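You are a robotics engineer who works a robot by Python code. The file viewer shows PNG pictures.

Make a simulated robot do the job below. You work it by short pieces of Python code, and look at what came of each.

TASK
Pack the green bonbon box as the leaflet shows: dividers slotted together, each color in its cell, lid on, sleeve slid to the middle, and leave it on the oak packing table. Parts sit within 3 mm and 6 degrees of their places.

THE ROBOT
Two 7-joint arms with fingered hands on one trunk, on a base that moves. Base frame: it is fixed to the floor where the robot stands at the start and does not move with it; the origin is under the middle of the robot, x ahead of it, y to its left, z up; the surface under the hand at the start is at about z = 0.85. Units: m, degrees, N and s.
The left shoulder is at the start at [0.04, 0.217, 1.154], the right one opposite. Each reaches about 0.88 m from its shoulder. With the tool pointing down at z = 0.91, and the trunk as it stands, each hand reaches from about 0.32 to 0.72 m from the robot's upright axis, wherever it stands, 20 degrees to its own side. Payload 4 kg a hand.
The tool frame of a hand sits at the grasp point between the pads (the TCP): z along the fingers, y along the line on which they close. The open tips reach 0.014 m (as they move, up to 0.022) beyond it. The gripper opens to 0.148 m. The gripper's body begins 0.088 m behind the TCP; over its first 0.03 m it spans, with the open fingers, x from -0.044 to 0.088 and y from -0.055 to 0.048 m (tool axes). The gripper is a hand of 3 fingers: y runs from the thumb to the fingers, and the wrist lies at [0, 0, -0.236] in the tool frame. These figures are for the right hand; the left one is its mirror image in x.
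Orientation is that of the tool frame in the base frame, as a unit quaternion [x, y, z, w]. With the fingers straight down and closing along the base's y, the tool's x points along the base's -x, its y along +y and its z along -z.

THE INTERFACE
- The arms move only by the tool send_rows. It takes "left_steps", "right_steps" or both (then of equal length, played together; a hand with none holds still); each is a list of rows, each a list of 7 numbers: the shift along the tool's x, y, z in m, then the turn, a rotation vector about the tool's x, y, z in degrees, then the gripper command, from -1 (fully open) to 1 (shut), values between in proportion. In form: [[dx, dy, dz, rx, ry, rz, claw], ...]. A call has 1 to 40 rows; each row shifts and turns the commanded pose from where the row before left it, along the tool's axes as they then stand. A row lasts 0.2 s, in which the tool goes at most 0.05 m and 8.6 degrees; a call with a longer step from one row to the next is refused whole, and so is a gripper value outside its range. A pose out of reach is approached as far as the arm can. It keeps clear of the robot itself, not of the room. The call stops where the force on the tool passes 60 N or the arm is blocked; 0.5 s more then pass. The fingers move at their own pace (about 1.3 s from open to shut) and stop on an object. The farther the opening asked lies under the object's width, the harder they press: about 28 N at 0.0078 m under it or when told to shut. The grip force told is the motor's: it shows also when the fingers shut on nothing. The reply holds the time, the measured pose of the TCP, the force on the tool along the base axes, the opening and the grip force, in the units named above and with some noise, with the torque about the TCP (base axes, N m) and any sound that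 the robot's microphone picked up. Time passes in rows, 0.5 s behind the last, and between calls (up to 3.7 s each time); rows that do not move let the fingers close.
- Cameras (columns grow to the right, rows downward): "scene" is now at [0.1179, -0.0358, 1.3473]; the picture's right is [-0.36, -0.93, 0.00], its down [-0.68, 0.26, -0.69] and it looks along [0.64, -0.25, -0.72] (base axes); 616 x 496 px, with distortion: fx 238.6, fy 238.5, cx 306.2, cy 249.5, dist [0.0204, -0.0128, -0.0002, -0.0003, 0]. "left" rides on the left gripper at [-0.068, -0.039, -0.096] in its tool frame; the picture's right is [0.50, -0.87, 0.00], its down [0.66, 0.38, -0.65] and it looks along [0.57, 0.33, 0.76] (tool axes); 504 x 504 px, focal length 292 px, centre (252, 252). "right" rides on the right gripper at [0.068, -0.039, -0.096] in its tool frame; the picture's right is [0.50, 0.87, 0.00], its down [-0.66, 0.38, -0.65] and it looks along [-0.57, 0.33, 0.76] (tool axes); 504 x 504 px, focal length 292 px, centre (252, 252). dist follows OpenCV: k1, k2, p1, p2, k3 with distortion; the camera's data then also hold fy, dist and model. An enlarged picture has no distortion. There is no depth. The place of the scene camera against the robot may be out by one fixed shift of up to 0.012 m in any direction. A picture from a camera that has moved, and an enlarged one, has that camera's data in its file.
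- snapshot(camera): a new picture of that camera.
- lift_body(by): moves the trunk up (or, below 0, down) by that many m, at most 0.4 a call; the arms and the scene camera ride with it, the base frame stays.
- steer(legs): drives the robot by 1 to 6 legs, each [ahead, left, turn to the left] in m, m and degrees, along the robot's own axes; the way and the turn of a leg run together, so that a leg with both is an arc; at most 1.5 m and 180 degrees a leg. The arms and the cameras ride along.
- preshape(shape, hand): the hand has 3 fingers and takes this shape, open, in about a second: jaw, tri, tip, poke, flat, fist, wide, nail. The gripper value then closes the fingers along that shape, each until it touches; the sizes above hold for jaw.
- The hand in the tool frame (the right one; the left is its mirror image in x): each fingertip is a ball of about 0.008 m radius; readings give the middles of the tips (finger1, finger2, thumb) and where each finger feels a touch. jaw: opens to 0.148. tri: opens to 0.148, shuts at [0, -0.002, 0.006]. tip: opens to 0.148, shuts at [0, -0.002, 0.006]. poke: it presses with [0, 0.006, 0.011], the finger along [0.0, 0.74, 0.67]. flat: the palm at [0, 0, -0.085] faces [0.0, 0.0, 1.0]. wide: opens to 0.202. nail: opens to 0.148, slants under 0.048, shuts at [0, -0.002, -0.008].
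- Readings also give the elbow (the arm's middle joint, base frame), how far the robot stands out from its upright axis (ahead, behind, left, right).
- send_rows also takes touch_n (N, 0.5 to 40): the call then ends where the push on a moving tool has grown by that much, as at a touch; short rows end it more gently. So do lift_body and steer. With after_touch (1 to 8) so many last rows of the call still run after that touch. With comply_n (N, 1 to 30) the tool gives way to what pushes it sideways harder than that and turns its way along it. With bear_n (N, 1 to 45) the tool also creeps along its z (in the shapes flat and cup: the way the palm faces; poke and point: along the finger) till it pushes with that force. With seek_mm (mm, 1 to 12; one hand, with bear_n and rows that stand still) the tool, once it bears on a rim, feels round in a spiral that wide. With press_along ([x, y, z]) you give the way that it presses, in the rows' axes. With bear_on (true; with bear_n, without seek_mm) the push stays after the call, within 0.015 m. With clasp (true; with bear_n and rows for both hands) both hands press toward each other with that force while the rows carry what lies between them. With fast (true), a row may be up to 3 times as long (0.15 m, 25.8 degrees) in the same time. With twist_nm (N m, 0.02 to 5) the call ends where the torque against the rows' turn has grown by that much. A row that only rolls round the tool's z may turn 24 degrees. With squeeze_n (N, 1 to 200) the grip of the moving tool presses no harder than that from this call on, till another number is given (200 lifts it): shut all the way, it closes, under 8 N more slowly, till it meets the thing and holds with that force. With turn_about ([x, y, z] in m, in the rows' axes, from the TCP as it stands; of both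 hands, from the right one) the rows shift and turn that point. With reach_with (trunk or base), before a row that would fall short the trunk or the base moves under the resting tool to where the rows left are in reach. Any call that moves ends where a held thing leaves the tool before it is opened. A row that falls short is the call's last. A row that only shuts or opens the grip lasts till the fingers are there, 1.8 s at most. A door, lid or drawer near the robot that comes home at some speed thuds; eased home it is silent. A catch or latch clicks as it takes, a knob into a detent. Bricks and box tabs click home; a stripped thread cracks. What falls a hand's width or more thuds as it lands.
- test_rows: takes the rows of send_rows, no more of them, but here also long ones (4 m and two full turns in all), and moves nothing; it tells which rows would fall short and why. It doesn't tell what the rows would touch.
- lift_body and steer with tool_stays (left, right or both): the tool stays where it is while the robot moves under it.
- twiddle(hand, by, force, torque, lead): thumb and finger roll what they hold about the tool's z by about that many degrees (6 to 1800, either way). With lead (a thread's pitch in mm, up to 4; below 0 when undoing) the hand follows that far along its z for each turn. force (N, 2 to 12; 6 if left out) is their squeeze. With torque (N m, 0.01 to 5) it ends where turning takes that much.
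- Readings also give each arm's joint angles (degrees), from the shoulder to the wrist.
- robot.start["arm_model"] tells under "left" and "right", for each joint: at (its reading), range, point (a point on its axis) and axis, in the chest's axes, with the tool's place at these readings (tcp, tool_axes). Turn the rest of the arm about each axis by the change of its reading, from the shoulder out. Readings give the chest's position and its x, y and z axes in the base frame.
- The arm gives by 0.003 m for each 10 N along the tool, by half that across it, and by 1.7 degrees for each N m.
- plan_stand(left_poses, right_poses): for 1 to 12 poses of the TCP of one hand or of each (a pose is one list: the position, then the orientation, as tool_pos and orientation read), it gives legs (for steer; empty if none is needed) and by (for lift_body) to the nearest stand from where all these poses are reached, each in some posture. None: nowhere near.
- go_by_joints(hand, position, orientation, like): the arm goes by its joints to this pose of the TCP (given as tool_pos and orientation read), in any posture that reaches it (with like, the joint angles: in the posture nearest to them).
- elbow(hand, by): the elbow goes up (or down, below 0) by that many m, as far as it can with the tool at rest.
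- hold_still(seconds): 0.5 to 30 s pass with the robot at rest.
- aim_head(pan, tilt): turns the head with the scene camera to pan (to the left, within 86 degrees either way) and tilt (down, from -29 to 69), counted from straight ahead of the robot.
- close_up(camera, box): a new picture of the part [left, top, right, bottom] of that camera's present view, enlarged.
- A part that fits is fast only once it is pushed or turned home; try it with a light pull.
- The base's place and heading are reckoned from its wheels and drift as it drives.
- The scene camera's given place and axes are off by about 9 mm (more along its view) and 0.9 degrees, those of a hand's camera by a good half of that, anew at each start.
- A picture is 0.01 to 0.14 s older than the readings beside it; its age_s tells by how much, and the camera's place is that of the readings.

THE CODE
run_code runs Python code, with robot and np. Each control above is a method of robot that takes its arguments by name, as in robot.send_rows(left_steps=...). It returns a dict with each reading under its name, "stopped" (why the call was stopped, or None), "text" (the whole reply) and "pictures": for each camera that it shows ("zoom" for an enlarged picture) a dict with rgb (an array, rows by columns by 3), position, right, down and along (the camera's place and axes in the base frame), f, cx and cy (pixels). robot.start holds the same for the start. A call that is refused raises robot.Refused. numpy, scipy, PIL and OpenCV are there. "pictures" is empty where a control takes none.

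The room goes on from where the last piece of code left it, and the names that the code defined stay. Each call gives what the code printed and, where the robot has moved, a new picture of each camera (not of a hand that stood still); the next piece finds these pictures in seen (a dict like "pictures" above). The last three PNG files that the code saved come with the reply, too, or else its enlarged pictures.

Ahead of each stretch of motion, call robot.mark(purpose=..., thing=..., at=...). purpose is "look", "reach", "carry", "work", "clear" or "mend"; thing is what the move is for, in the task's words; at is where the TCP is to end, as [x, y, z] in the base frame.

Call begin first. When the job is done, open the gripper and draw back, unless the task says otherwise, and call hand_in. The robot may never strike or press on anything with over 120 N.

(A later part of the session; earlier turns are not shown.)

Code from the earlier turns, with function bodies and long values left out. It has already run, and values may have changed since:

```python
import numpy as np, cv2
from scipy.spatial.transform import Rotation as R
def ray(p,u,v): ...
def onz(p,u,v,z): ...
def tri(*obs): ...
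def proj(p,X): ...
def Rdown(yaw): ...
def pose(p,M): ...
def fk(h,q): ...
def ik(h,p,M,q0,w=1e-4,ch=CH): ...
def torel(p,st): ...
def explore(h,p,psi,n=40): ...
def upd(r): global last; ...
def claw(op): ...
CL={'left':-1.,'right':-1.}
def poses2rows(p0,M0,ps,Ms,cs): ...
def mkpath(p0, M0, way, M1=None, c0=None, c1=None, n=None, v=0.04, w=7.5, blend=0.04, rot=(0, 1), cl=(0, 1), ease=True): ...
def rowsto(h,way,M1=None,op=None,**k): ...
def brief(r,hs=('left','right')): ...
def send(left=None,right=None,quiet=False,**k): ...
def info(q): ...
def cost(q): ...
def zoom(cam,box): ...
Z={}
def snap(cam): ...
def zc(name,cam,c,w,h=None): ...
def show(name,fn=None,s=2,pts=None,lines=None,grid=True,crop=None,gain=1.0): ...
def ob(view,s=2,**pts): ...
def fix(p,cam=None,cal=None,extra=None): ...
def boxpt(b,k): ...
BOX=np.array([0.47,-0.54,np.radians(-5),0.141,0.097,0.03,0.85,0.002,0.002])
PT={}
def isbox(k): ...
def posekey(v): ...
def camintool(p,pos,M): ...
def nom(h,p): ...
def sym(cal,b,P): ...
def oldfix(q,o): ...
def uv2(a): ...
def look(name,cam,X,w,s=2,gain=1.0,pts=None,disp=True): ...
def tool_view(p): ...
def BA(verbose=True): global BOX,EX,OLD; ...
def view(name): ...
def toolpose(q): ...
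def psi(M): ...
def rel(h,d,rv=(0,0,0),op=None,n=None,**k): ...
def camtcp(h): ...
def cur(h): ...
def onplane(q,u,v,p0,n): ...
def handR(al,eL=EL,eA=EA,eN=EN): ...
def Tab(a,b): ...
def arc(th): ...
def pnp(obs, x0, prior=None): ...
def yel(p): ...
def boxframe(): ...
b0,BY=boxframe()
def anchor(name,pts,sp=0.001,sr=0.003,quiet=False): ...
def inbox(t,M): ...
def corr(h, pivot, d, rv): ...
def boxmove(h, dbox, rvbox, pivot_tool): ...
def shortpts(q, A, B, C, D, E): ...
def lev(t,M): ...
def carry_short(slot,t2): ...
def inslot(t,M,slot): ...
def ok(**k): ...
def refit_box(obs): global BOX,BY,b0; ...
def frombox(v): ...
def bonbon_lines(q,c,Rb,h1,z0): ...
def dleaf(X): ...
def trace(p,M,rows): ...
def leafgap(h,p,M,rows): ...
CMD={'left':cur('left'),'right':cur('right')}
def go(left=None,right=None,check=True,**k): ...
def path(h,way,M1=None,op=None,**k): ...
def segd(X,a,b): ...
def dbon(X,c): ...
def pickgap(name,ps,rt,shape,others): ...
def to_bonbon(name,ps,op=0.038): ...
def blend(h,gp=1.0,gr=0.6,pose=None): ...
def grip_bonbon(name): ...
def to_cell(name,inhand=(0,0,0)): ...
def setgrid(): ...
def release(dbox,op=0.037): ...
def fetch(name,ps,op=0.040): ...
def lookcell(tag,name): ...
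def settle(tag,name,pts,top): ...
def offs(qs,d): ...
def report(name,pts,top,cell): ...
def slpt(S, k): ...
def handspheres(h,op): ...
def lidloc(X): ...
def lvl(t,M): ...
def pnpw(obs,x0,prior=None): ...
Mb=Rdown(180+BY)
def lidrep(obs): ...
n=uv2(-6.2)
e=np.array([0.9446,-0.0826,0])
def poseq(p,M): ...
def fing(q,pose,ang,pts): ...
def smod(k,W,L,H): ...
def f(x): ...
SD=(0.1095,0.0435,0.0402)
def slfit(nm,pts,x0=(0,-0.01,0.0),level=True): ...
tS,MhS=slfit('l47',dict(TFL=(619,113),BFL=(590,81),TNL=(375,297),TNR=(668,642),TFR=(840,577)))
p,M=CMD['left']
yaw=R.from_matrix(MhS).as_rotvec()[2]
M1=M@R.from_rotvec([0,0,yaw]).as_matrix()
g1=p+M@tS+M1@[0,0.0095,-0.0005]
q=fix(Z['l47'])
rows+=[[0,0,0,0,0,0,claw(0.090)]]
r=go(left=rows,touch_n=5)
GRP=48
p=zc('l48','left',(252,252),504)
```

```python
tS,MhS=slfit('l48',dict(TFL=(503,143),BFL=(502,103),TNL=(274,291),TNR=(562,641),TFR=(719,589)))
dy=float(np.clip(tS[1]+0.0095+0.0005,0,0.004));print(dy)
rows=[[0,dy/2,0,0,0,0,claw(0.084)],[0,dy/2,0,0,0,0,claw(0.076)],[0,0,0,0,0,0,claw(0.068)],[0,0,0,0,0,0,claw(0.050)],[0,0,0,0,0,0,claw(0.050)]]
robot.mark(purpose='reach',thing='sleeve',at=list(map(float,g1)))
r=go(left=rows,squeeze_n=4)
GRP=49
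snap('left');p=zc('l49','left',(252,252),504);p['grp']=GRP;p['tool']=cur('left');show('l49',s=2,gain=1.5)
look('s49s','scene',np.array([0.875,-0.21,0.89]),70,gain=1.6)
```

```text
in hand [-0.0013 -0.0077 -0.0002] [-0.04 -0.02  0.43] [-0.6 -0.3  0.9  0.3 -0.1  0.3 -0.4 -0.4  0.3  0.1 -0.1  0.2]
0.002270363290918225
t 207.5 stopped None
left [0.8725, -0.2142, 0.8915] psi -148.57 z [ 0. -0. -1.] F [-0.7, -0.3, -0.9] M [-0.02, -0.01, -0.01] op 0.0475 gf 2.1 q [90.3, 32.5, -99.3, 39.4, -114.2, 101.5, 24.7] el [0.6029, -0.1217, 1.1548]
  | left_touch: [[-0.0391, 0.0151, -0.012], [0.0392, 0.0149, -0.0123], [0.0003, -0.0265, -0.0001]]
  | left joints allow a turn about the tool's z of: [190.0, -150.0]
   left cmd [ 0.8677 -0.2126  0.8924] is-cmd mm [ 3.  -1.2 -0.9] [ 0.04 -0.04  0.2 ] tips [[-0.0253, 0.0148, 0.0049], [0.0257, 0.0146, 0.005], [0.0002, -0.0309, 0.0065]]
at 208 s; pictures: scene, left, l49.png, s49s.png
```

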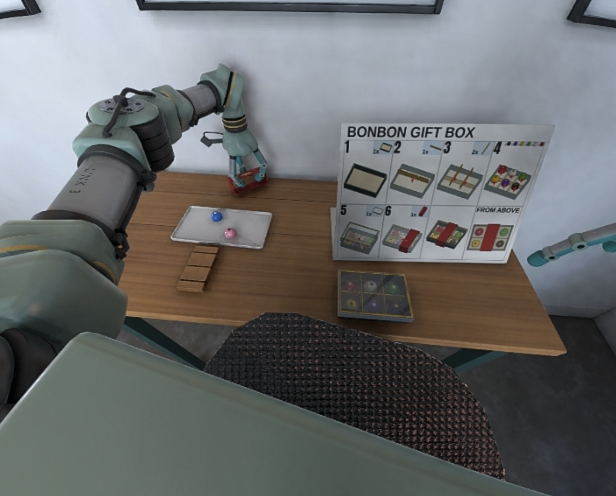

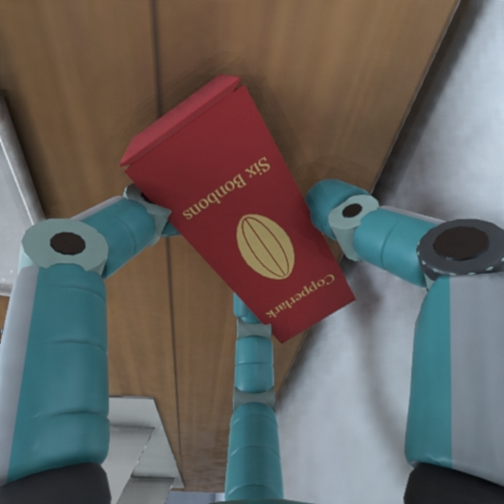

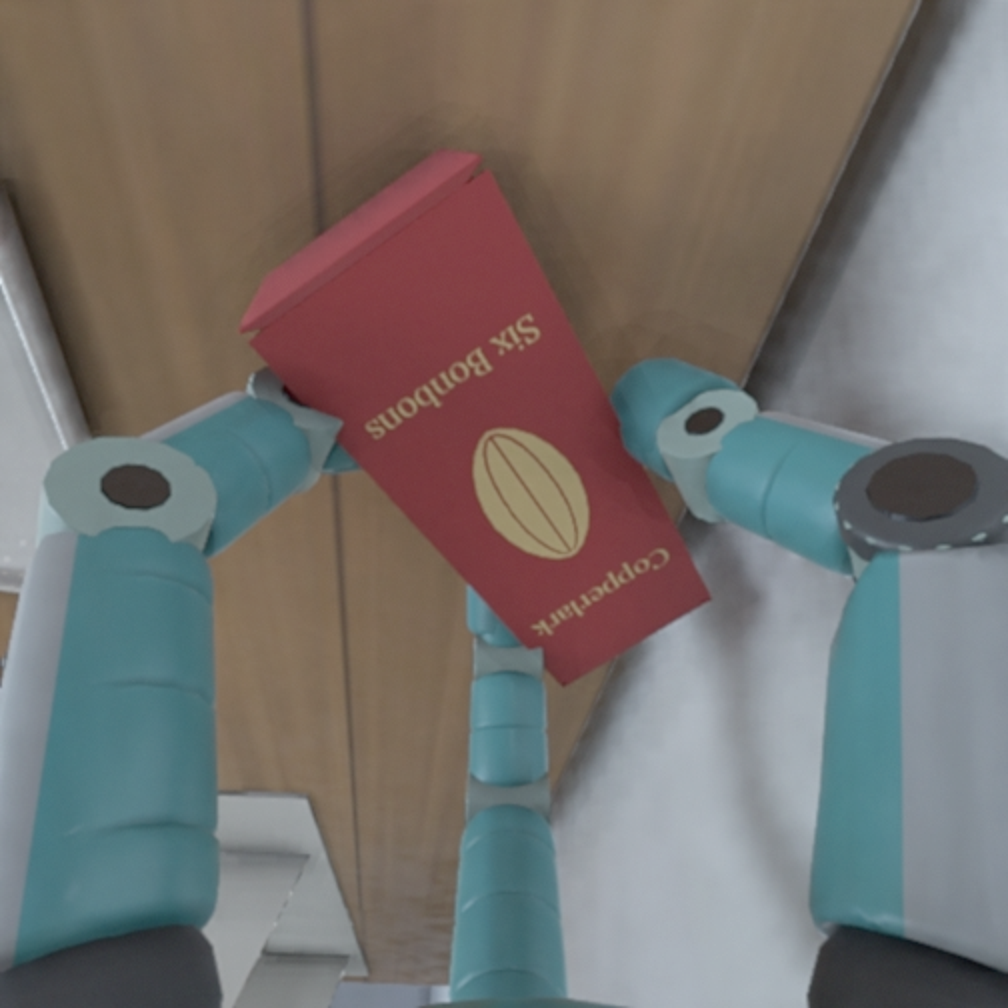

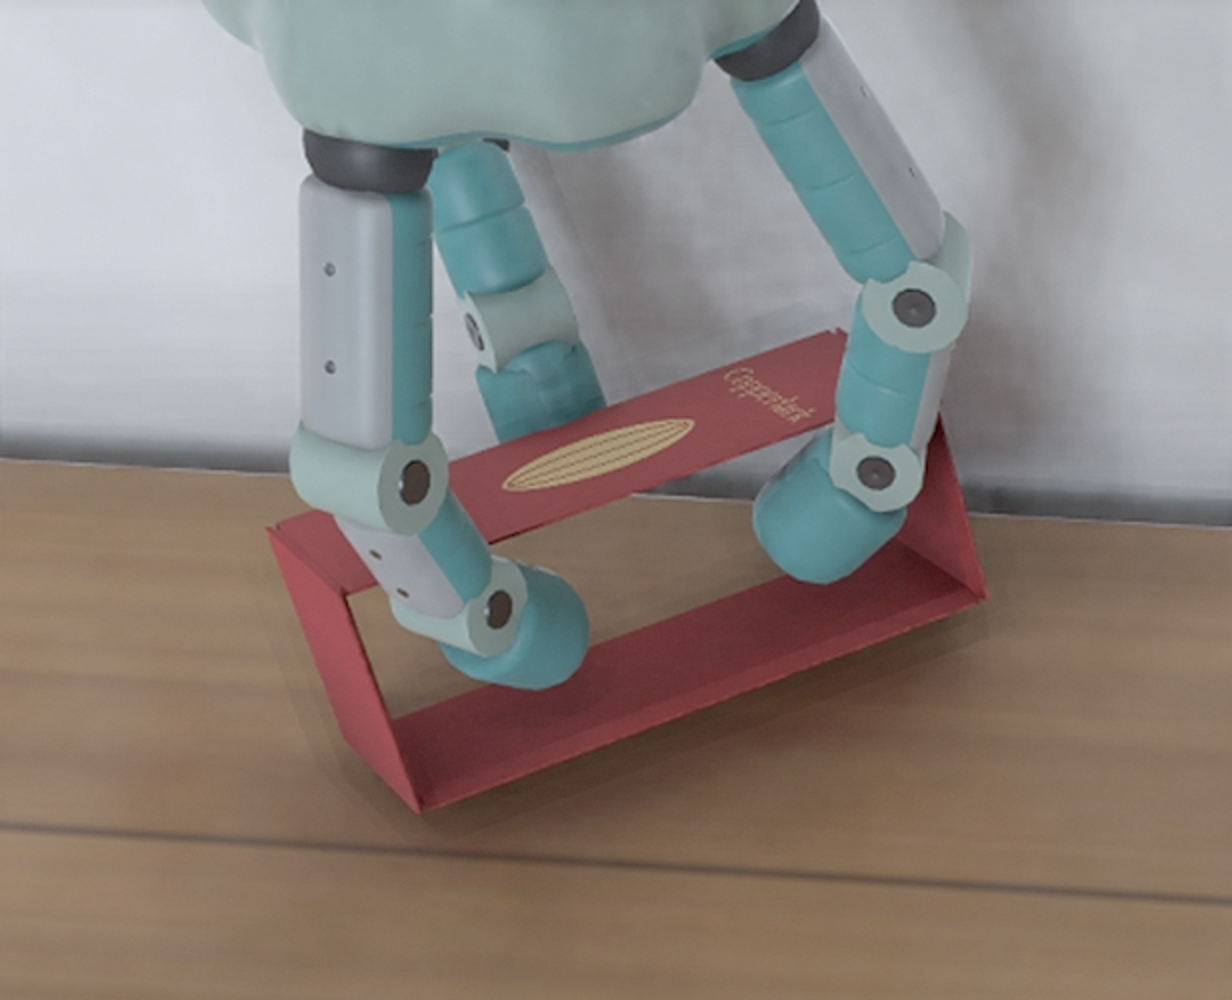

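```python
tS,MhS=slfit('l49',dict(TFL=(481,156),BFL=(443,150),TNL=(240,331),TNR=(565,686),TFR=(710,598)),level=False)
c=CL['left']
robot.mark(purpose='mend',thing='sleeve',at=list(map(float,CMD['left'][0]-[0,0,0.01])))
r=go(left=[[0,0,d,0,0,0,c] for d in(0.003,0.003,0.0025,0.0015)],touch_n=7)
GRP=50
snap('left');p=zc('l50','left',(252,252),504);p['grp']=GRP;p['tool']=cur('left');show('l50',s=2,gain=1.5)
look('s50s','scene',np.array([0.875,-0.21,0.885]),70,gain=1.6)
```

```text
in hand [-0.0012 -0.0057 -0.0075] [-15.89   0.47  -0.04] [ 0.1  0.3 -0.5 -0.2  0.3 -0.2 -1.1  0.1  1.1 -0.1]
t 209.0 stopped stopped in row 4 (left hand): the held thing left the tool; the commanded pose is now the measured one
left [0.8711, -0.214, 0.8826] psi -148.57 z [ 0. -0. -1.] F [1.0, 0.1, 0.1] M [0.0, 0.01, -0.01] op 0.0511 gf 0.0 q [89.4, 32.5, -99.0, 39.4, -114.1, 100.5, 25.1] el [0.6017, -0.1246, 1.1495]
  | left joints allow a turn about the tool's z of: [190.0, -150.0]
  | stopped in row 4 (left hand): the held thing left the tool; the commanded pose is now the measured one
   left cmd [ 0.8707 -0.2135  0.8818] is-cmd mm [0. 0. 0.] [0. 0. 0.] tips [[-0.0292, 0.0162, 0.0062], [0.0281, 0.0166, 0.0057], [0.0001, -0.0338, 0.0057]]
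at 209 s; pictures: scene, left, l50.png, s50s.png
```

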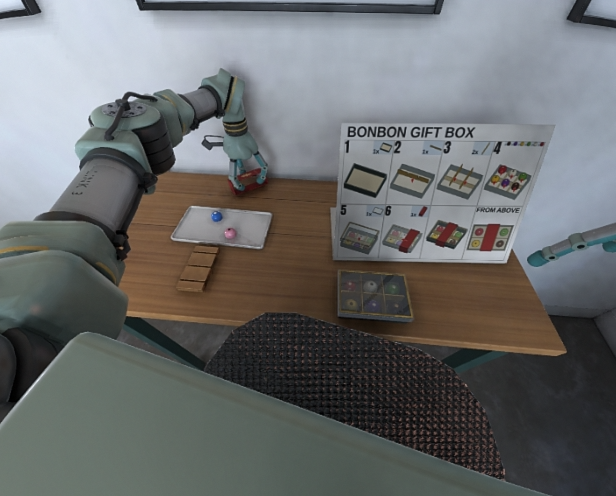

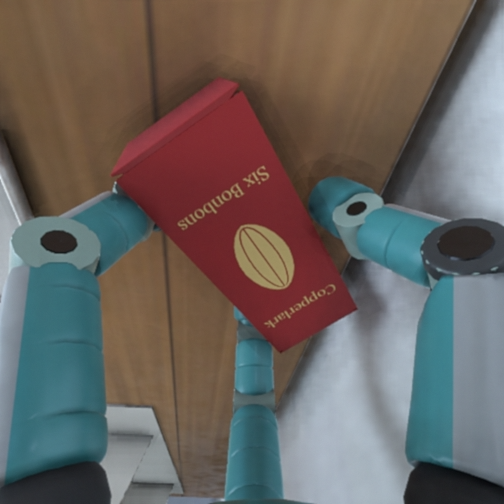

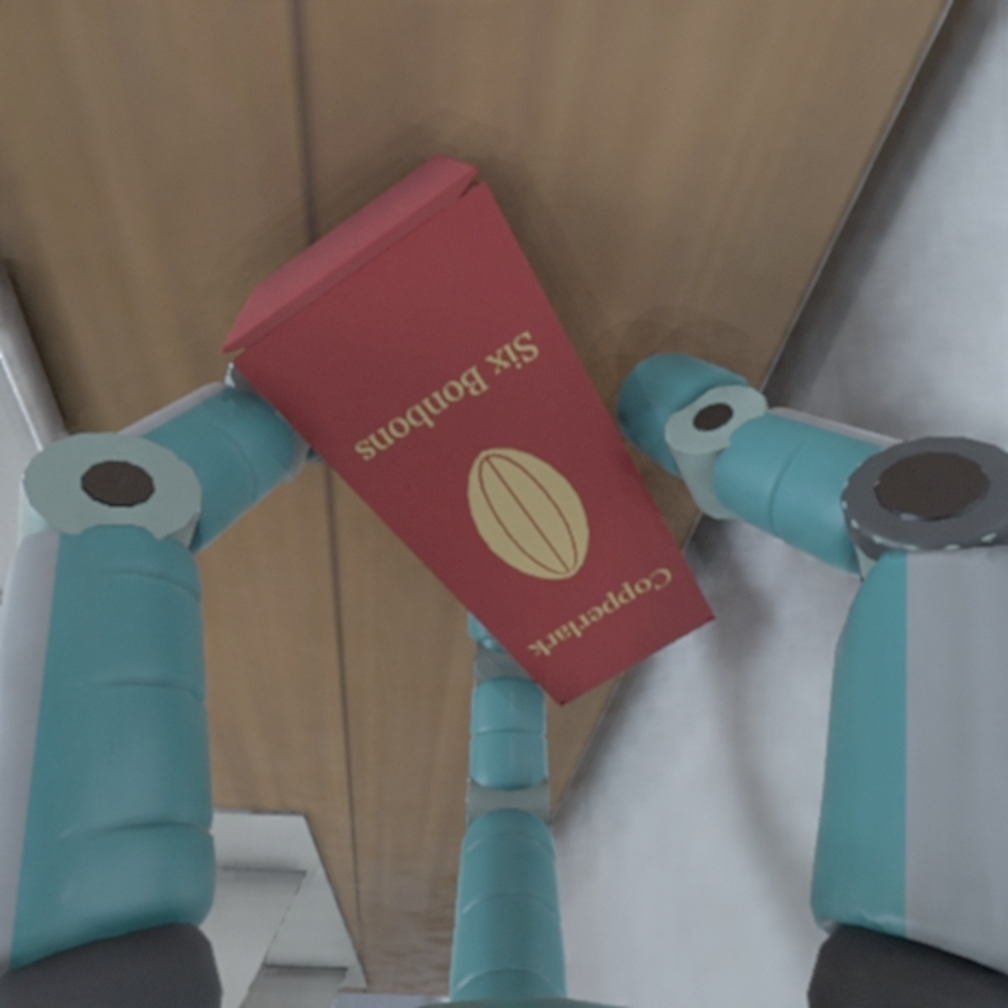

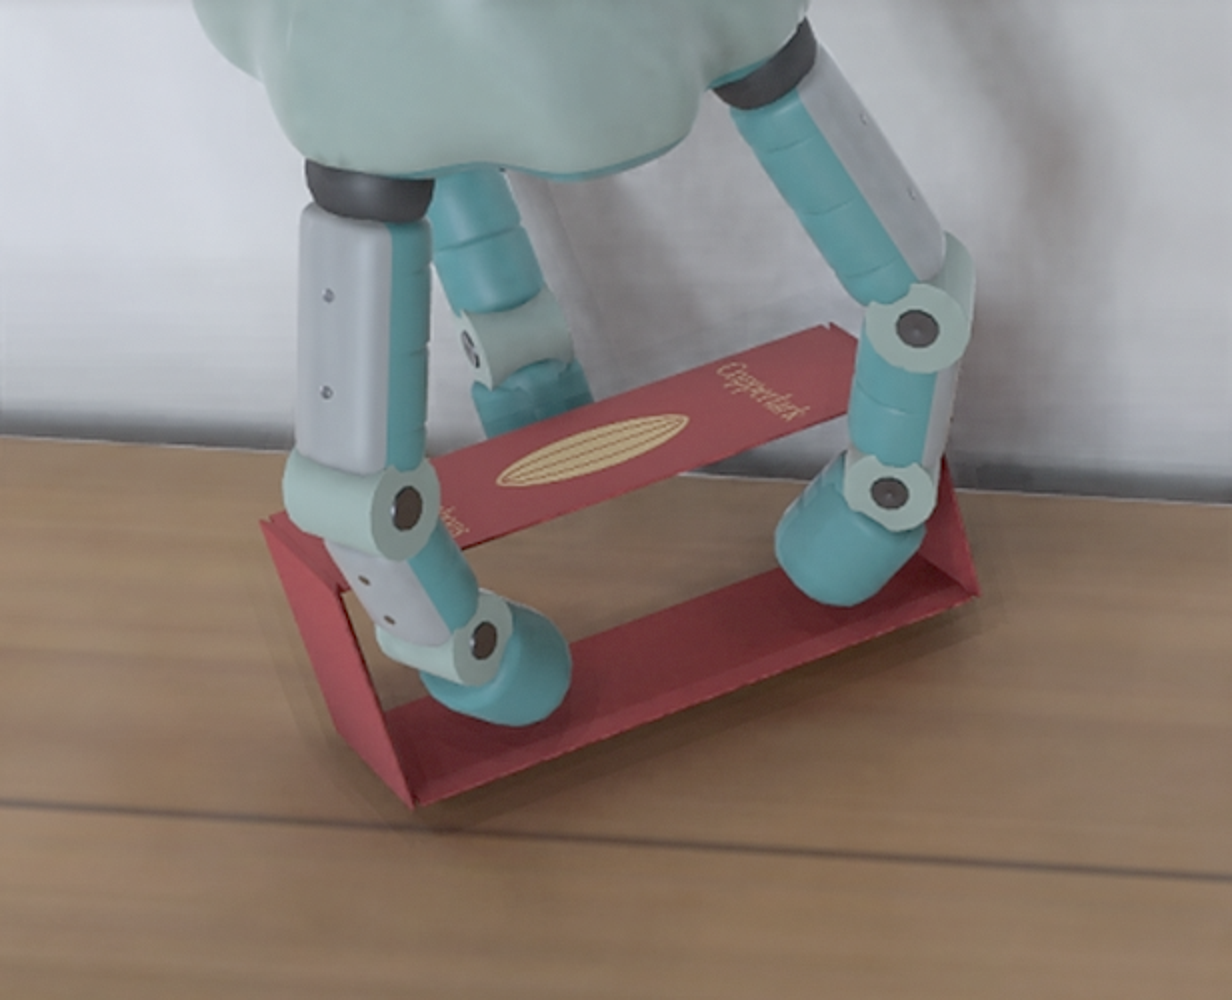

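```python
tS,MhS=slfit('l50',dict(TFL=(476,166),BFL=(438,155),TNL=(223,349),TNR=(562,705),TFR=(715,618)),level=False)
for k in('TFL','TNL','BFL','BNL'): print(k,(tS+MhS@smod(k,*SD)).round(4))
```

```text
in hand [-0.0014 -0.0051 -0.0133] [-15.32   0.3    0.02] [-0.   0.4  0.  -0.2  0.  -0.2 -0.4  0.4  0.4 -0.5]
TFL [-0.0561 -0.0261 -0.0072]
TNL [-0.0562  0.0159 -0.0187]
BFL [-0.0559 -0.0155  0.0315]
BNL [-0.056   0.0265  0.02  ]
at 209 s; pictures: none, as the robot has not moved
```

```python
c=CL['left'];c2=claw(0.0455)
rows=[[-0.0004,d,0,0,0,0,c] for d in(0.003,0.004,0.004,0.003)]+[[0,0,0,0,0,0,c],[0,0,0,0,0,0,c2]]+[[0,0,-d,0,0,0,c2] for d in(0.002,0.004,0.006,0.006,0.004)]
robot.mark(purpose='mend',thing='sleeve',at=list(map(float,trace(*CMD['left'],rows)[-1][0])))
r=go(left=rows)
GRP=51
snap('left');p=zc('l51','left',(252,252),504);p['grp']=GRP;p['tool']=cur('left');show('l51',s=2,gain=1.5)
look('s51s','scene',np.array([0.865,-0.215,0.90]),70,gain=1.6)
```

```text
t 212.0 stopped None
left [0.8578, -0.2179, 0.9044] psi -148.57 z [ 0. -0. -1.] F [0.7, -0.8, 0.2] M [-0.01, 0.01, 0.0] op 0.0454 gf 1.1 q [92.2, 36.0, -99.4, 49.0, -115.1, 102.3, 30.4] el [0.6011, -0.0995, 1.1645]
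  | left_touch: [-, -, [0.0005, -0.0294, -0.0083]]
  | left joints allow a turn about the tool's z of: [200.0, -150.0]
   left cmd [ 0.8579 -0.2195  0.9037] is-cmd mm [-1.4 -0.  -0.4] [-0.07  0.02 -0.04] tips [[-0.0249, 0.0154, 0.0061], [0.0254, 0.0148, 0.0063], [-0.0003, -0.0304, 0.0048]]
at 212 s; pictures: scene, left, l51.png, s51s.png
```

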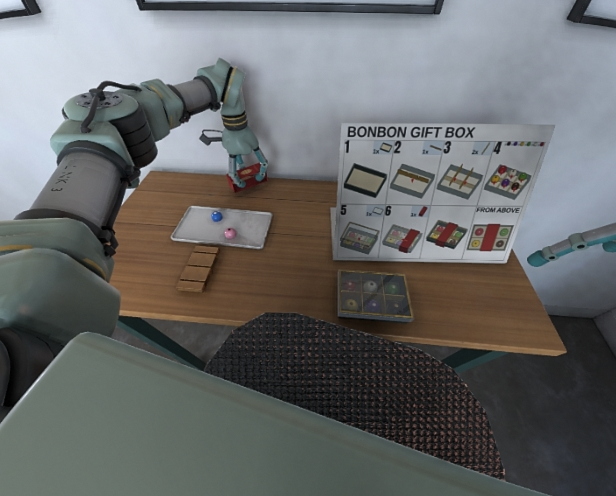

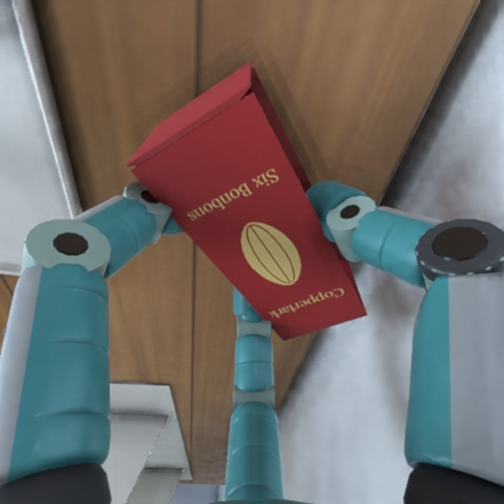

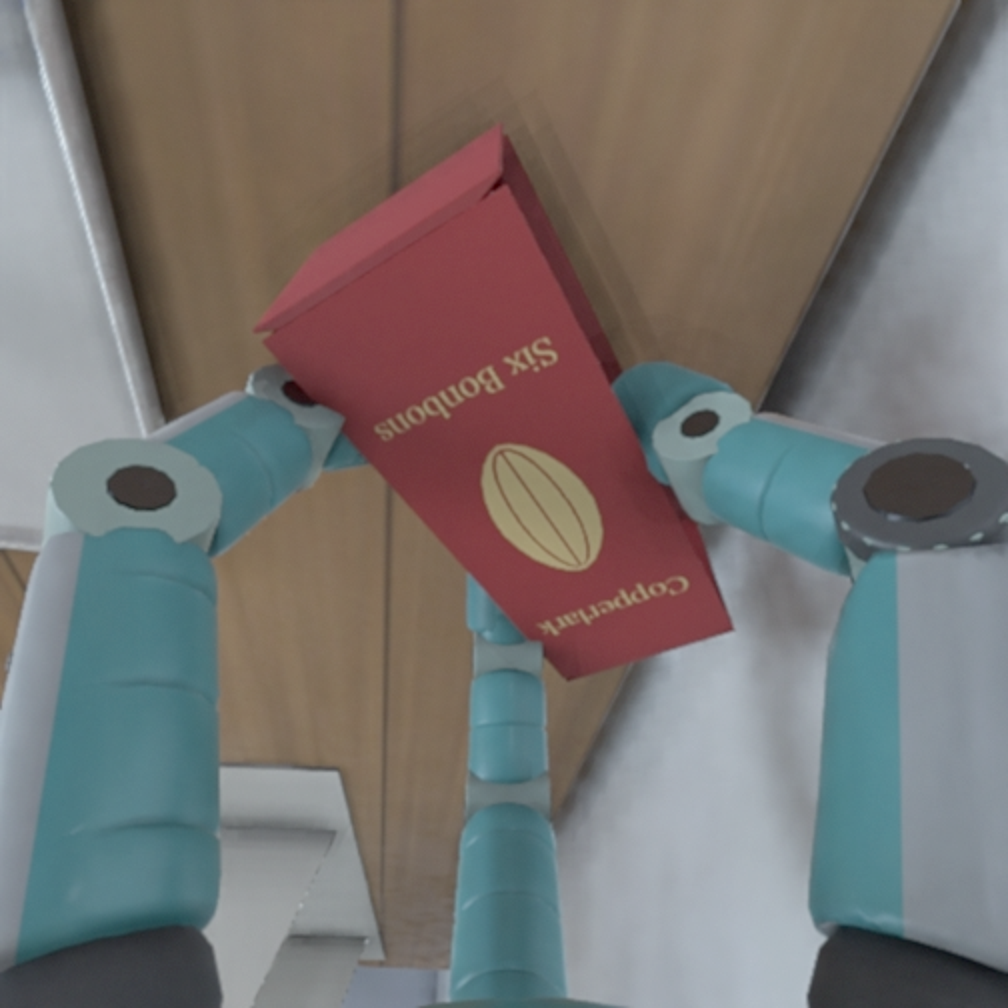

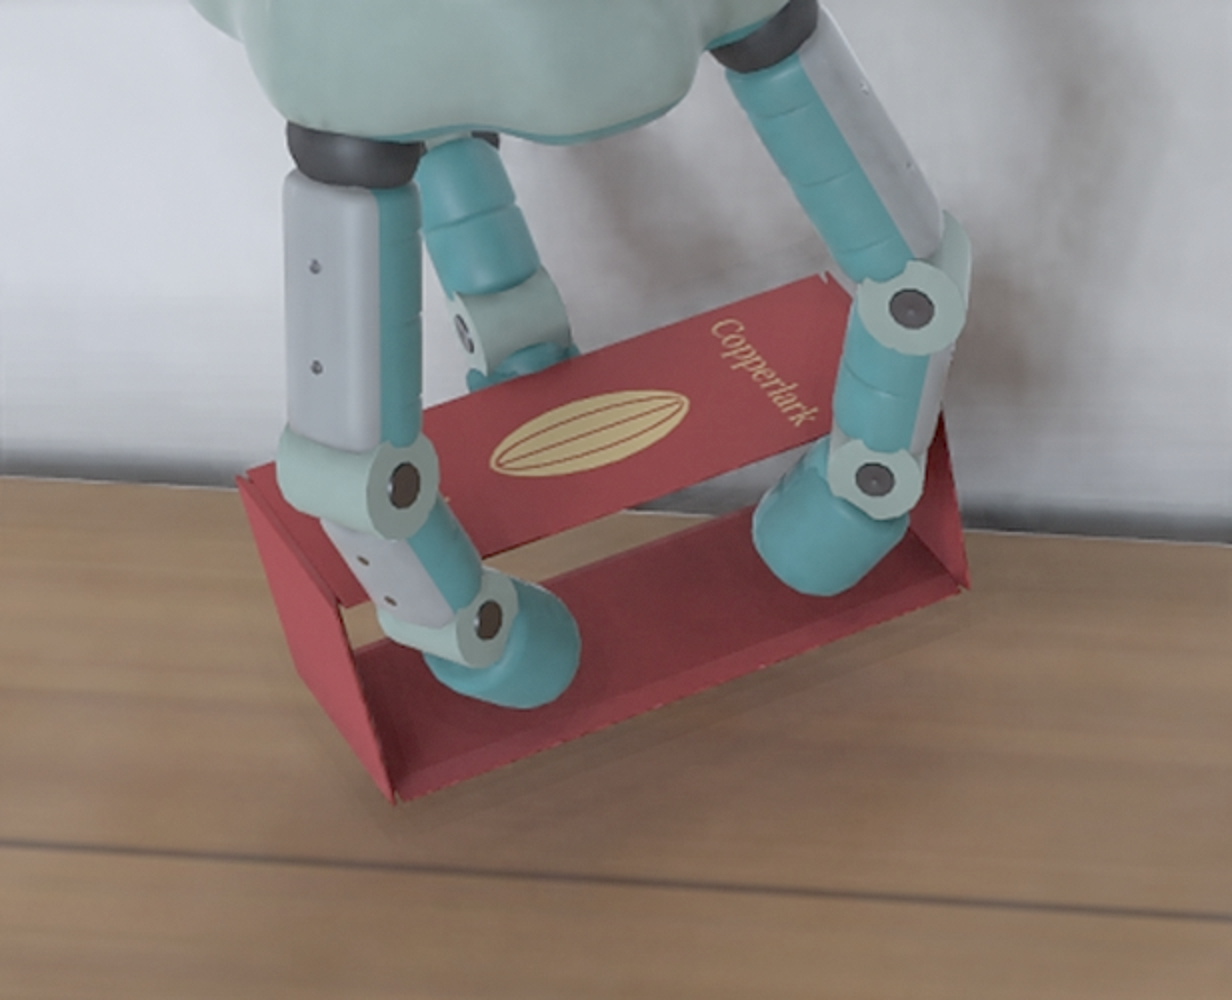

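```python
tS,MhS=slfit('l51',dict(TFL=(502,176),BFL=(501,124),TNL=(253,329),TNR=(568,681),TFR=(734,629)),level=False)
GM={a+b:np.array([0.072*(1 if b=='R' else -1),0.0498*(1 if a=='N' else -1),0]) for a in'FN' for b in'LR'}
qs=anchor('s45',dict(leafBL=(159,89)),quiet=True)
def lidbox(obs,z=-0.0339,free=False):
    pri=None if free else (lambda t,M:np.r_[M[:2,2]/0.001,(inbox(t,M)[0][2]-z)/0.0002])
    t,M,res,sd=pnp(obs,(frombox([0,0,z]),Mb),pri)
    print('lid top in box',(inbox(t,M)[0]*1000).round(1),'rot',(Mb.T@R.from_matrix(M@Mb.T).as_rotvec(degrees=True)).round(2),res);return t,M
qs=fix(Z['s45'],extra=np.array([0.1,0.5,-0.8,2.1,-0.4,2.1])/1000);print(proj(qs,PT['leafBL'])*2)
tB,MB=lidbox([(qs,GM['FL'],(236,208)),(qs,GM['FR'],(1003,261)),(qs,GM['NL'],(238,703)),(qs,GM['NR'],(1105,770))])
print(proj(qs,[boxpt(BOX,'bBNL'),boxpt(BOX,'bBNR')])*2,'seen (218,774),(1027,837)')
```

```text
in hand [ 0.0002 -0.0072 -0.0116] [-0.5  -0.03  0.12] [-0.4 -1.3  0.4 -0.1  0.8  1.6 -0.9 -0.1 -0.3  0.2]
[[158.1632  86.4183]]
lid top in box [  1.    0.7 -33.8] rot [-0.   -0.01 -0.1 ] [-0.9  0.   1.  -0.5 -1.   0.1  0.9 -0.1 -0.   0.2  0.4]
[[ 216.7326  770.9575]
 [1023.8582  835.1306]] seen (218,774),(1027,837)
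at 212 s; pictures: none, as the robot has not moved
```

```python
sh=Mb@[0.0005,0.0004,0];BOX[0]+=sh[0];BOX[1]+=sh[1];print(BOX,frombox([0,0,0]))
MD=Rdown(270+BY)@R.from_rotvec([0,0,-R.from_matrix(MhS).as_rotvec()[2]]).as_matrix()
gD=frombox([-0.1256,0,-0.0402-0.003])-MD@tS;print(gD,psi(MD))
p,M=CMD['left'];c=CL['left']
rows=mkpath(p,M,[[p[0]-0.02,p[1]-0.014,0.918],[0.69,-0.345,0.918],[0.53,-0.385,0.912],gD+[0,0,0.024],gD+[0,0,0.014]],MD,c,c,v=0.032,w=6,blend=0.05,rot=(0.15,0.85))
rows+=[[0,0,d,0,0,0,c] for d in(0.004,0.004,0.003,0.002,0.001)]
print(len(rows),leafgap('left',p,M,rows))
robot.mark(purpose='carry',thing='sleeve',at=list(map(float,gD)))
r=go(left=rows)
GRP=52
snap('left');p=zc('l52','left',(252,252),504);p['grp']=GRP;p['tool']=cur('left');show('l52',s=2,gain=1.5)
look('s52','scene',frombox([-0.04,0,-0.03]),160,gain=1.7)
look('r52','right',frombox([-0.03,0,-0.02]),130,gain=1.8)
```

```text
[ 0.4713 -0.5294 -0.103   0.1414  0.0975  0.0311  0.8508  0.0024  0.0039] [ 0.4718 -0.529   0.8508]
[ 0.4837 -0.4112  0.8824] -95.78754391773832
22 0.02629414376015031
t 217.3 stopped None
left [0.4828, -0.4107, 0.8828] psi -95.96 z [-0.0059  0.0023 -1.    ] F [0.7, 0.6, -0.3] M [0.01, -0.02, -0.01] op 0.0449 gf 0.5 q [78.7, 26.4, -84.9, 131.2, -137.9, 119.2, 165.6] el [0.6016, -0.1626, 1.0935]
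  | left_touch: [-, -, [-0.0004, -0.0293, -0.0085]]
  | left joints allow a turn about the tool's z of: [360.0, -30.0]
   left cmd [ 0.4837 -0.4112  0.8824] is-cmd mm [-0.9 -0.9 -0.6] [ 0.12 -0.23  0.23] tips [[-0.0261, 0.0159, 0.0061], [0.0254, 0.0148, 0.0063], [-0.0001, -0.0305, 0.0061]]
at 217 s; pictures: scene, left, l52.png, s52.png, r52.png
```

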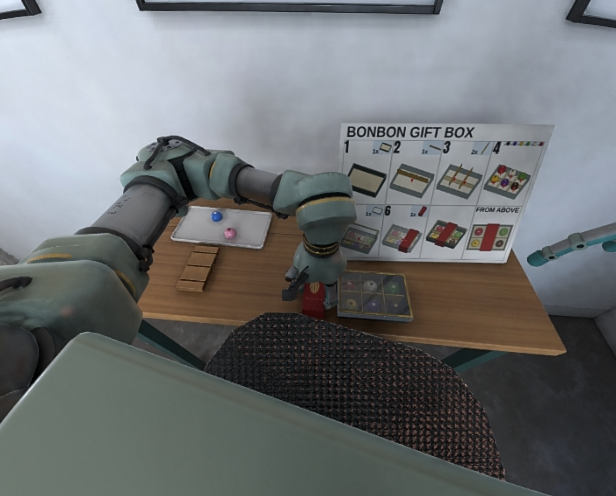

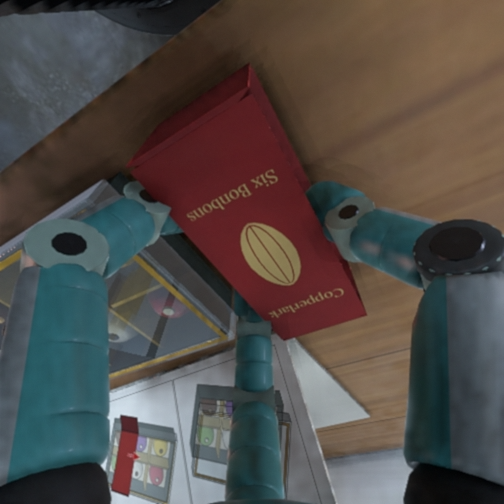

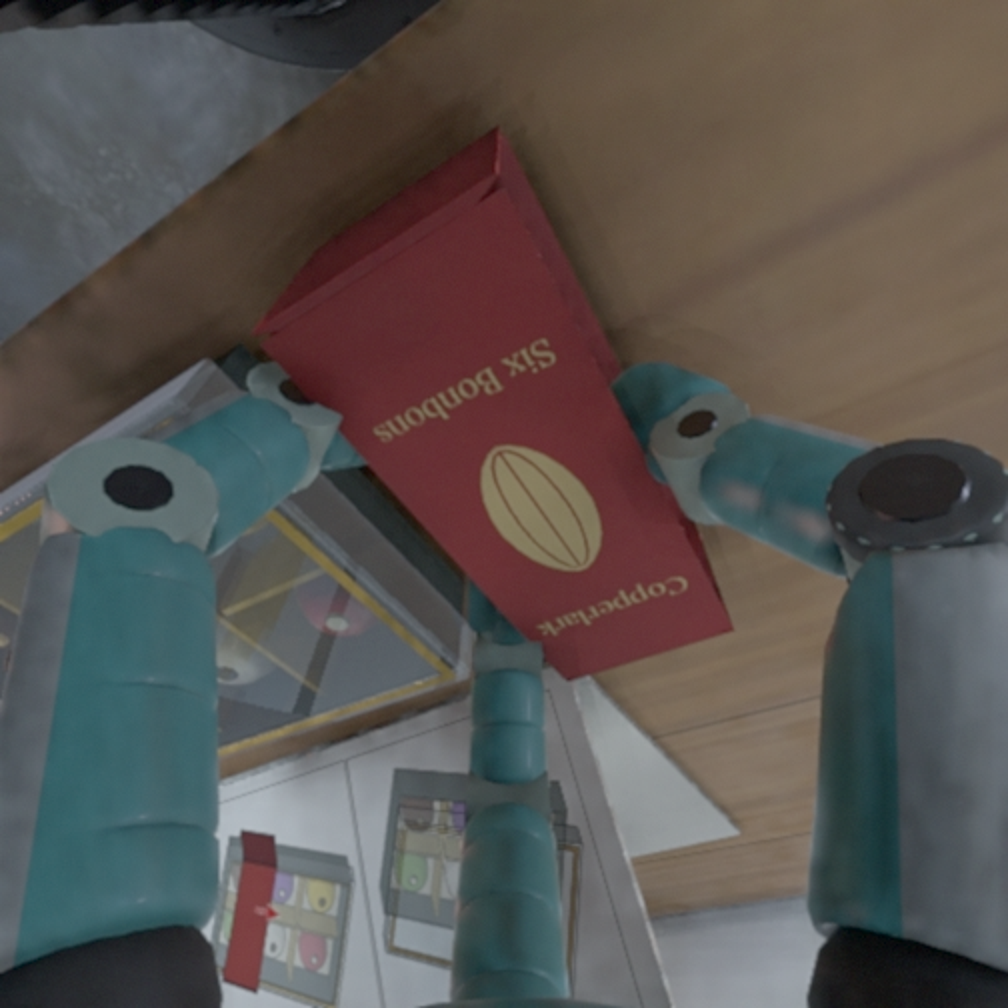

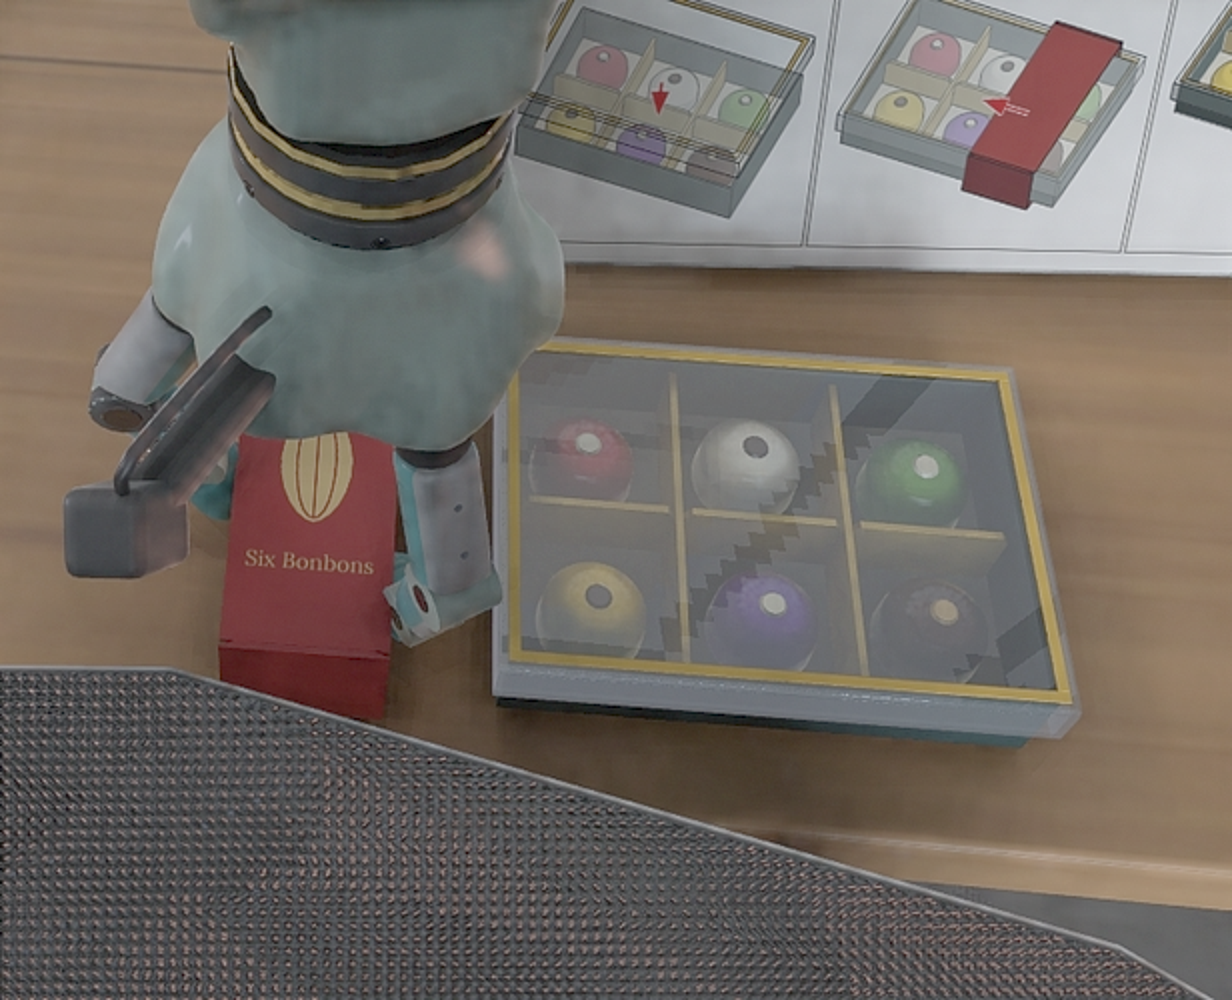

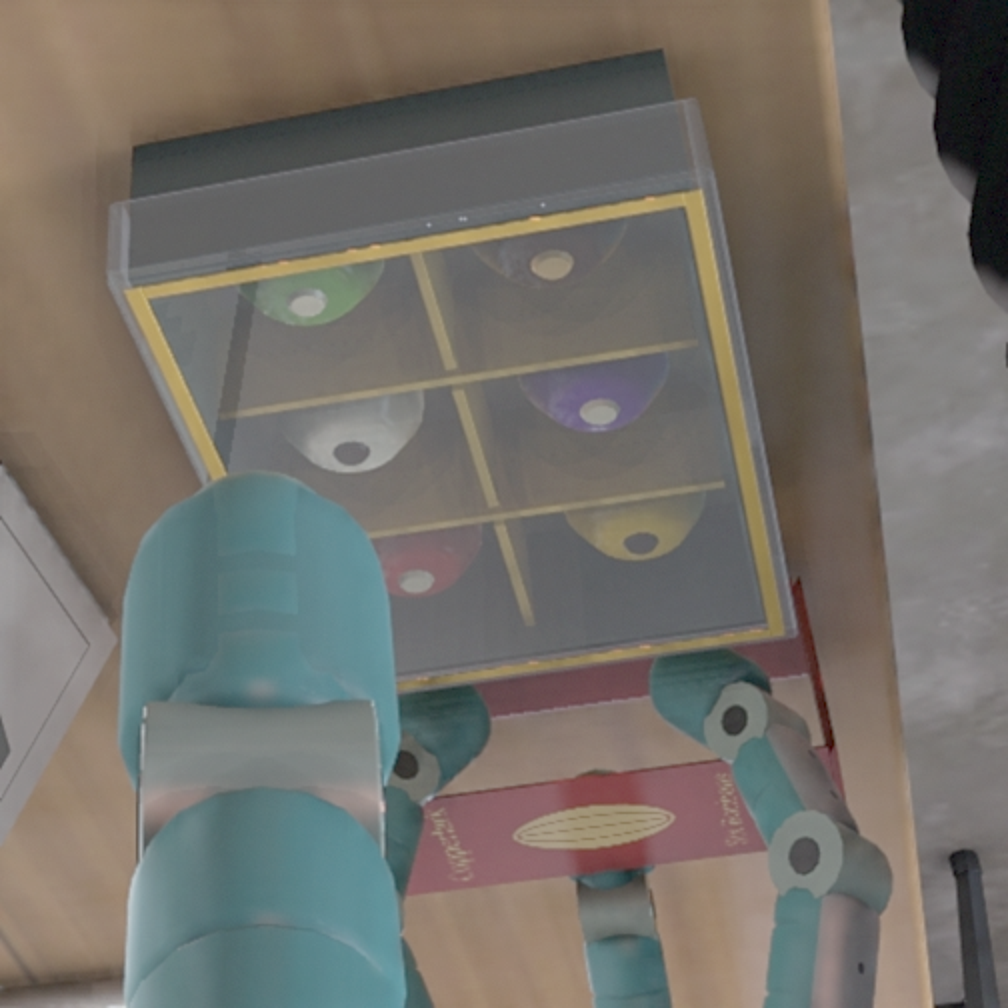

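```python
def setlid(t,M):
    for k,v in GM.items():
        PT['g'+k]=t+M@v;PT['sk'+k]=t+M@np.array([np.sign(v[0])*0.0738,np.sign(v[1])*0.052,0.0175])
setlid(tB,MB)
qs=anchor('s52',dict(gFR=(1008,373),gNL=(509,660),gNR=(1071,703),skNL=(492,695)))
qr=anchor('r52',dict(gFR=(124,291),gNR=(702,189),gNL=(785,636),skFR=(110,206),skNR=(695,99)),sp=0.0015,sr=0.004)
ql=anchor('l52',dict(gFL=(452,677),skNL=(208,359),bBNL=(241,347)),sp=0.0015)
SOL=[(ql,smod(k,*SD),uv) for k,uv in dict(TFL=(498,178),BFL=(497,127),TNL=(252,331),TNR=(569,682),TFR=(733,629)).items()]
SOS=[(qs,smod(k,*SD),uv) for k,uv in dict(TFL=(219,647),TNL=(390,656),BNL=(383,718)).items()]
SOR=[(qr,smod(k,*SD),uv) for k,uv in dict(BNL=(798,579),TNL=(833,747)).items()]
def slrep(obs,pri=None):
    t,M,res,sd=pnp(obs,(frombox([-0.125,0,-0.043]),Rdown(270+BY)),pri)
    print('sleeve top in box',(inbox(t,M)[0]*1000).round(1),'rot',(Mb.T@R.from_matrix(M@Rdown(270+BY).T).as_rotvec(degrees=True)).round(2),res);return t,M
slrep(SOL);slrep(SOS+SOR,lambda t,M:M[:2,2]/0.005);tW,MW=slrep(SOL+SOS+SOR)
```

```text
s52 extra [-0.1 -0.2 -0.3  0.2  0.3  0.6] res [-0.4 -0.  -0.9 -0.   0.6  0.4  0.7 -0.4]
r52 extra [0.3 0.2 0.2 1.1 1.4 2.7] res [-0.6 -0.8 -0.2 -0.5  0.  -0.2  0.3  0.6  0.6  1. ]
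l52 extra [-0.1 -0.2 -2.4  2.7  0.6 -5.5] res [ 1.7 -0.7 -0.4  0.9 -0.9 -0.5]
sleeve top in box [-125.8    1.9  -43.8] rot [-0.24  0.82 -0.33] [-0.5 -1.5  0.6  0.1  0.8  1.7 -1.2 -0.1 -0.  -0. ]
sleeve top in box [-125.4    1.8  -43.3] rot [-0.09  0.02 -1.61] [ 0.4  0.   0.1  0.  -0.6 -0.5 -0.4 -0.5  0.7  0.2 -0.3 -0.1]
sleeve top in box [-125.5    1.7  -43.1] rot [ 0.2   0.57 -0.69] [-2.5 -0.7  0.   1.5  1.4  1.9 -1.  -0.5 -0.1 -0.4 -1.4 -0.3 -1.9  0.6 -1.7 -0.2 -0.3 -0.5  1.4  0.5]
at 217 s; pictures: none, as the robot has not moved
```

```python
p,M=CMD['left'];c=CL['left']
rl=[[0.0004,0,0.003,0,0,0,c],[0.0003,0,0.002,0,0,0,c],[0,0,0,0,0,0,claw(0.055)],[0,0,0,0,0,0,claw(0.075)],[0,0,0,0,0,0,claw(0.096)]]
p1,M1=trace(p,M,rl)[-1][:2]
gP=p1+M1@[0,-0.0072-0.026,0];gP[2]=0.8508+0.0402+0.014+0.002
rl+=mkpath(p1,M1,[[p1[0],p1[1],0.9135],[gP[0],gP[1],0.9135],gP],M1,claw(0.096),claw(0.088),n=11,blend=0.008,cl=(0.4,0.7))
pr,Mr=CMD['right'];MR=Rdown(90+BY-0.1*-1)
gR=np.r_[tB[:2],0.8508+0.014]-MR@[0,0.014,0]
rr=path('right',[[0.455,-0.66,0.96],gR+[0,0,0.06],gR+[0,0,0.026]],MR,op=0.142,n=11,blend=0.04,rot=(0,0.75))
c=claw(0.142);rr+=[[0,0,d,0,0,0,c] for d in(0.006,0.005,0.005,0.003,0.003)]
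print(len(rl),len(rr),gP,gR,np.abs(np.array(rr)[:,:6]).max(0),np.linalg.norm(np.array(rr)[:,:3],axis=1).max())
for (a,B,op),(a2,B2,op2) in zip(trace(p,M,rl),trace(pr,Mr,rr)): print((inbox(a,B)[0]*1000).round(1),round(op,3),(inbox(a2,B2)[0]*1000).round(1),round(psi(B2),1))
print(robot.test_rows(left_steps=rl,right_steps=rr)['text'],leafgap('left',p,M,rl),leafgap('right',pr,Mr,rr))
```

```text
16 16 [ 0.4878 -0.3782  0.907 ] [ 0.4696 -0.5438  0.8648] [0.0254 0.0395 0.019  0.0195 0.0089 7.6121] 0.04149046736383723
[-118.9   -0.6  -28.6] 0.045 [ 284.2   25.9 -184.9] 128.0
[-118.9   -0.9  -26.6] 0.045 [ 265.8   23.2 -175.8] 124.2
[-118.9   -0.9  -26.6] 0.055 [ 238.2   19.  -162.1] 118.5
[-118.9   -0.9  -26.6] 0.075 [ 201.3   13.4 -143.8] 110.8
[-118.9   -0.9  -26.6] 0.096 [ 164.5    7.8 -125.5] 103.2
[-118.9   -0.9  -28.8] 0.096 [ 126.7    3.6 -109.1] 95.6
[-118.9   -0.9  -33.3] 0.096 [ 87.4   1.9 -95.9] 88.0
[-118.9   -0.9  -39.9] 0.096 [ 47.7   1.  -83.8] 84.2
[-118.9   -0.9  -48.8] 0.096 [ 20.4   0.4 -69.4] 84.2
[-119.2   -0.9  -57.6] 0.095 [ 14.5   0.3 -50.4] 84.2
[-125.7   -0.9  -62.6] 0.092 [ 14.5   0.3 -40. ] 84.2
[-134.6   -0.9  -62.7] 0.088 [ 14.5   0.3 -34. ] 84.2
[-143.5   -0.8  -62.7] 0.088 [ 14.5   0.3 -29. ] 84.2
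[-150.    -0.8  -61.9] 0.088 [ 14.5   0.3 -24. ] 84.2
[-152.1   -0.8  -58.4] 0.088 [ 14.5   0.3 -21. ] 84.2
[-152.1   -0.8  -56.2] 0.088 [ 14.5   0.3 -18. ] 84.2
every row is in reach
left fingertips at the last pose, as now bent (base frame): [[0.46, -0.391, 0.902], [0.511, -0.395, 0.902], [0.491, -0.348, 0.902]]
right fingertips at the last pose, as now bent (base frame): [[0.404, -0.496, 0.863], [0.545, -0.511, 0.863], [0.462, -0.626, 0.863]] 0.04153866531496882 0.02409936641526402
at 217 s; pictures: scene
```

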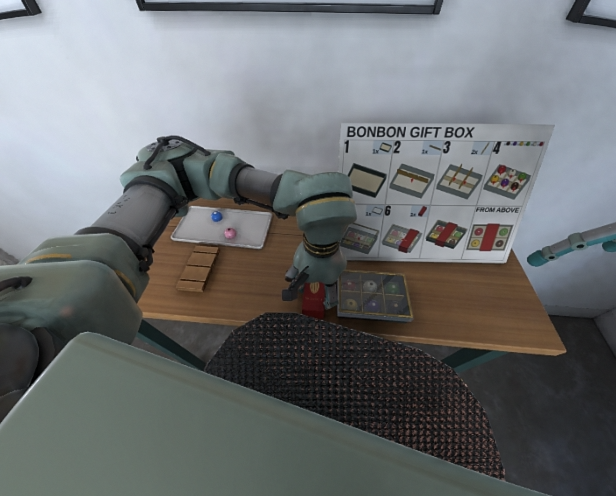

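```python
rl[1][6]=claw(0.050);rl[2][6]=claw(0.060);rl[3][6]=claw(0.080)
robot.mark(purpose='reach',thing='sleeve and box',at=list(map(float,gR)))
r=go(left=rl,right=rr)
GRP=53
for h in('left','right'):
    snap(h);p=zc(h[0]+'53',h,(252,252),504);p['grp']=GRP;p['tool']=cur(h);show(h[0]+'53',s=2,gain=1.7)
look('s53','scene',frombox([-0.04,0,-0.03]),160,gain=1.7)
```

```text
t 221.8 stopped None
left [0.4875, -0.3775, 0.9054] psi -95.96 z [-0.0059  0.0023 -1.    ] F [0.4, 0.2, -0.6] M [0.01, -0.01, 0.0] op 0.0884 gf 0.1 q [80.8, 31.9, -82.2, 135.5, -134.7, 120.7, 163.7] el [0.6017, -0.1254, 1.1097]
right [0.4698, -0.5443, 0.8694] psi 84.38 z [ 0.0002  0.004  -1.    ] F [0.4, 0.6, 0.8] M [0.0, 0.01, -0.02] op 0.1421 gf 0.0 q [72.1, 22.6, -79.3, 123.3, -147.5, 127.3, 130.1] el [0.3876, -0.809, 1.0567]
  | left joints allow a turn about the tool's z of: [360.0, -30.0]
  | right joints allow a turn about the tool's z of: [50.0, -330.0]
   left cmd [ 0.4878 -0.3782  0.907 ] is-cmd mm [-1.3  0.2 -1.3] [ 0.07 -0.34  0.19] tips [[-0.045, 0.0262, 0.0063], [0.0456, 0.0256, 0.0058], [-0.0006, -0.0522, 0.006]]
   right cmd [ 0.4696 -0.5438  0.8688] is-cmd mm [1.3 0.  0.5] [-0.2   0.03 -0.09] tips [[0.0692, 0.0391, 0.0064], [-0.0692, 0.0398, 0.0054], [-0.0006, -0.0784, 0.0059]]
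at 222 s; pictures: scene, right, left, l53.png, r53.png, s53.png
```

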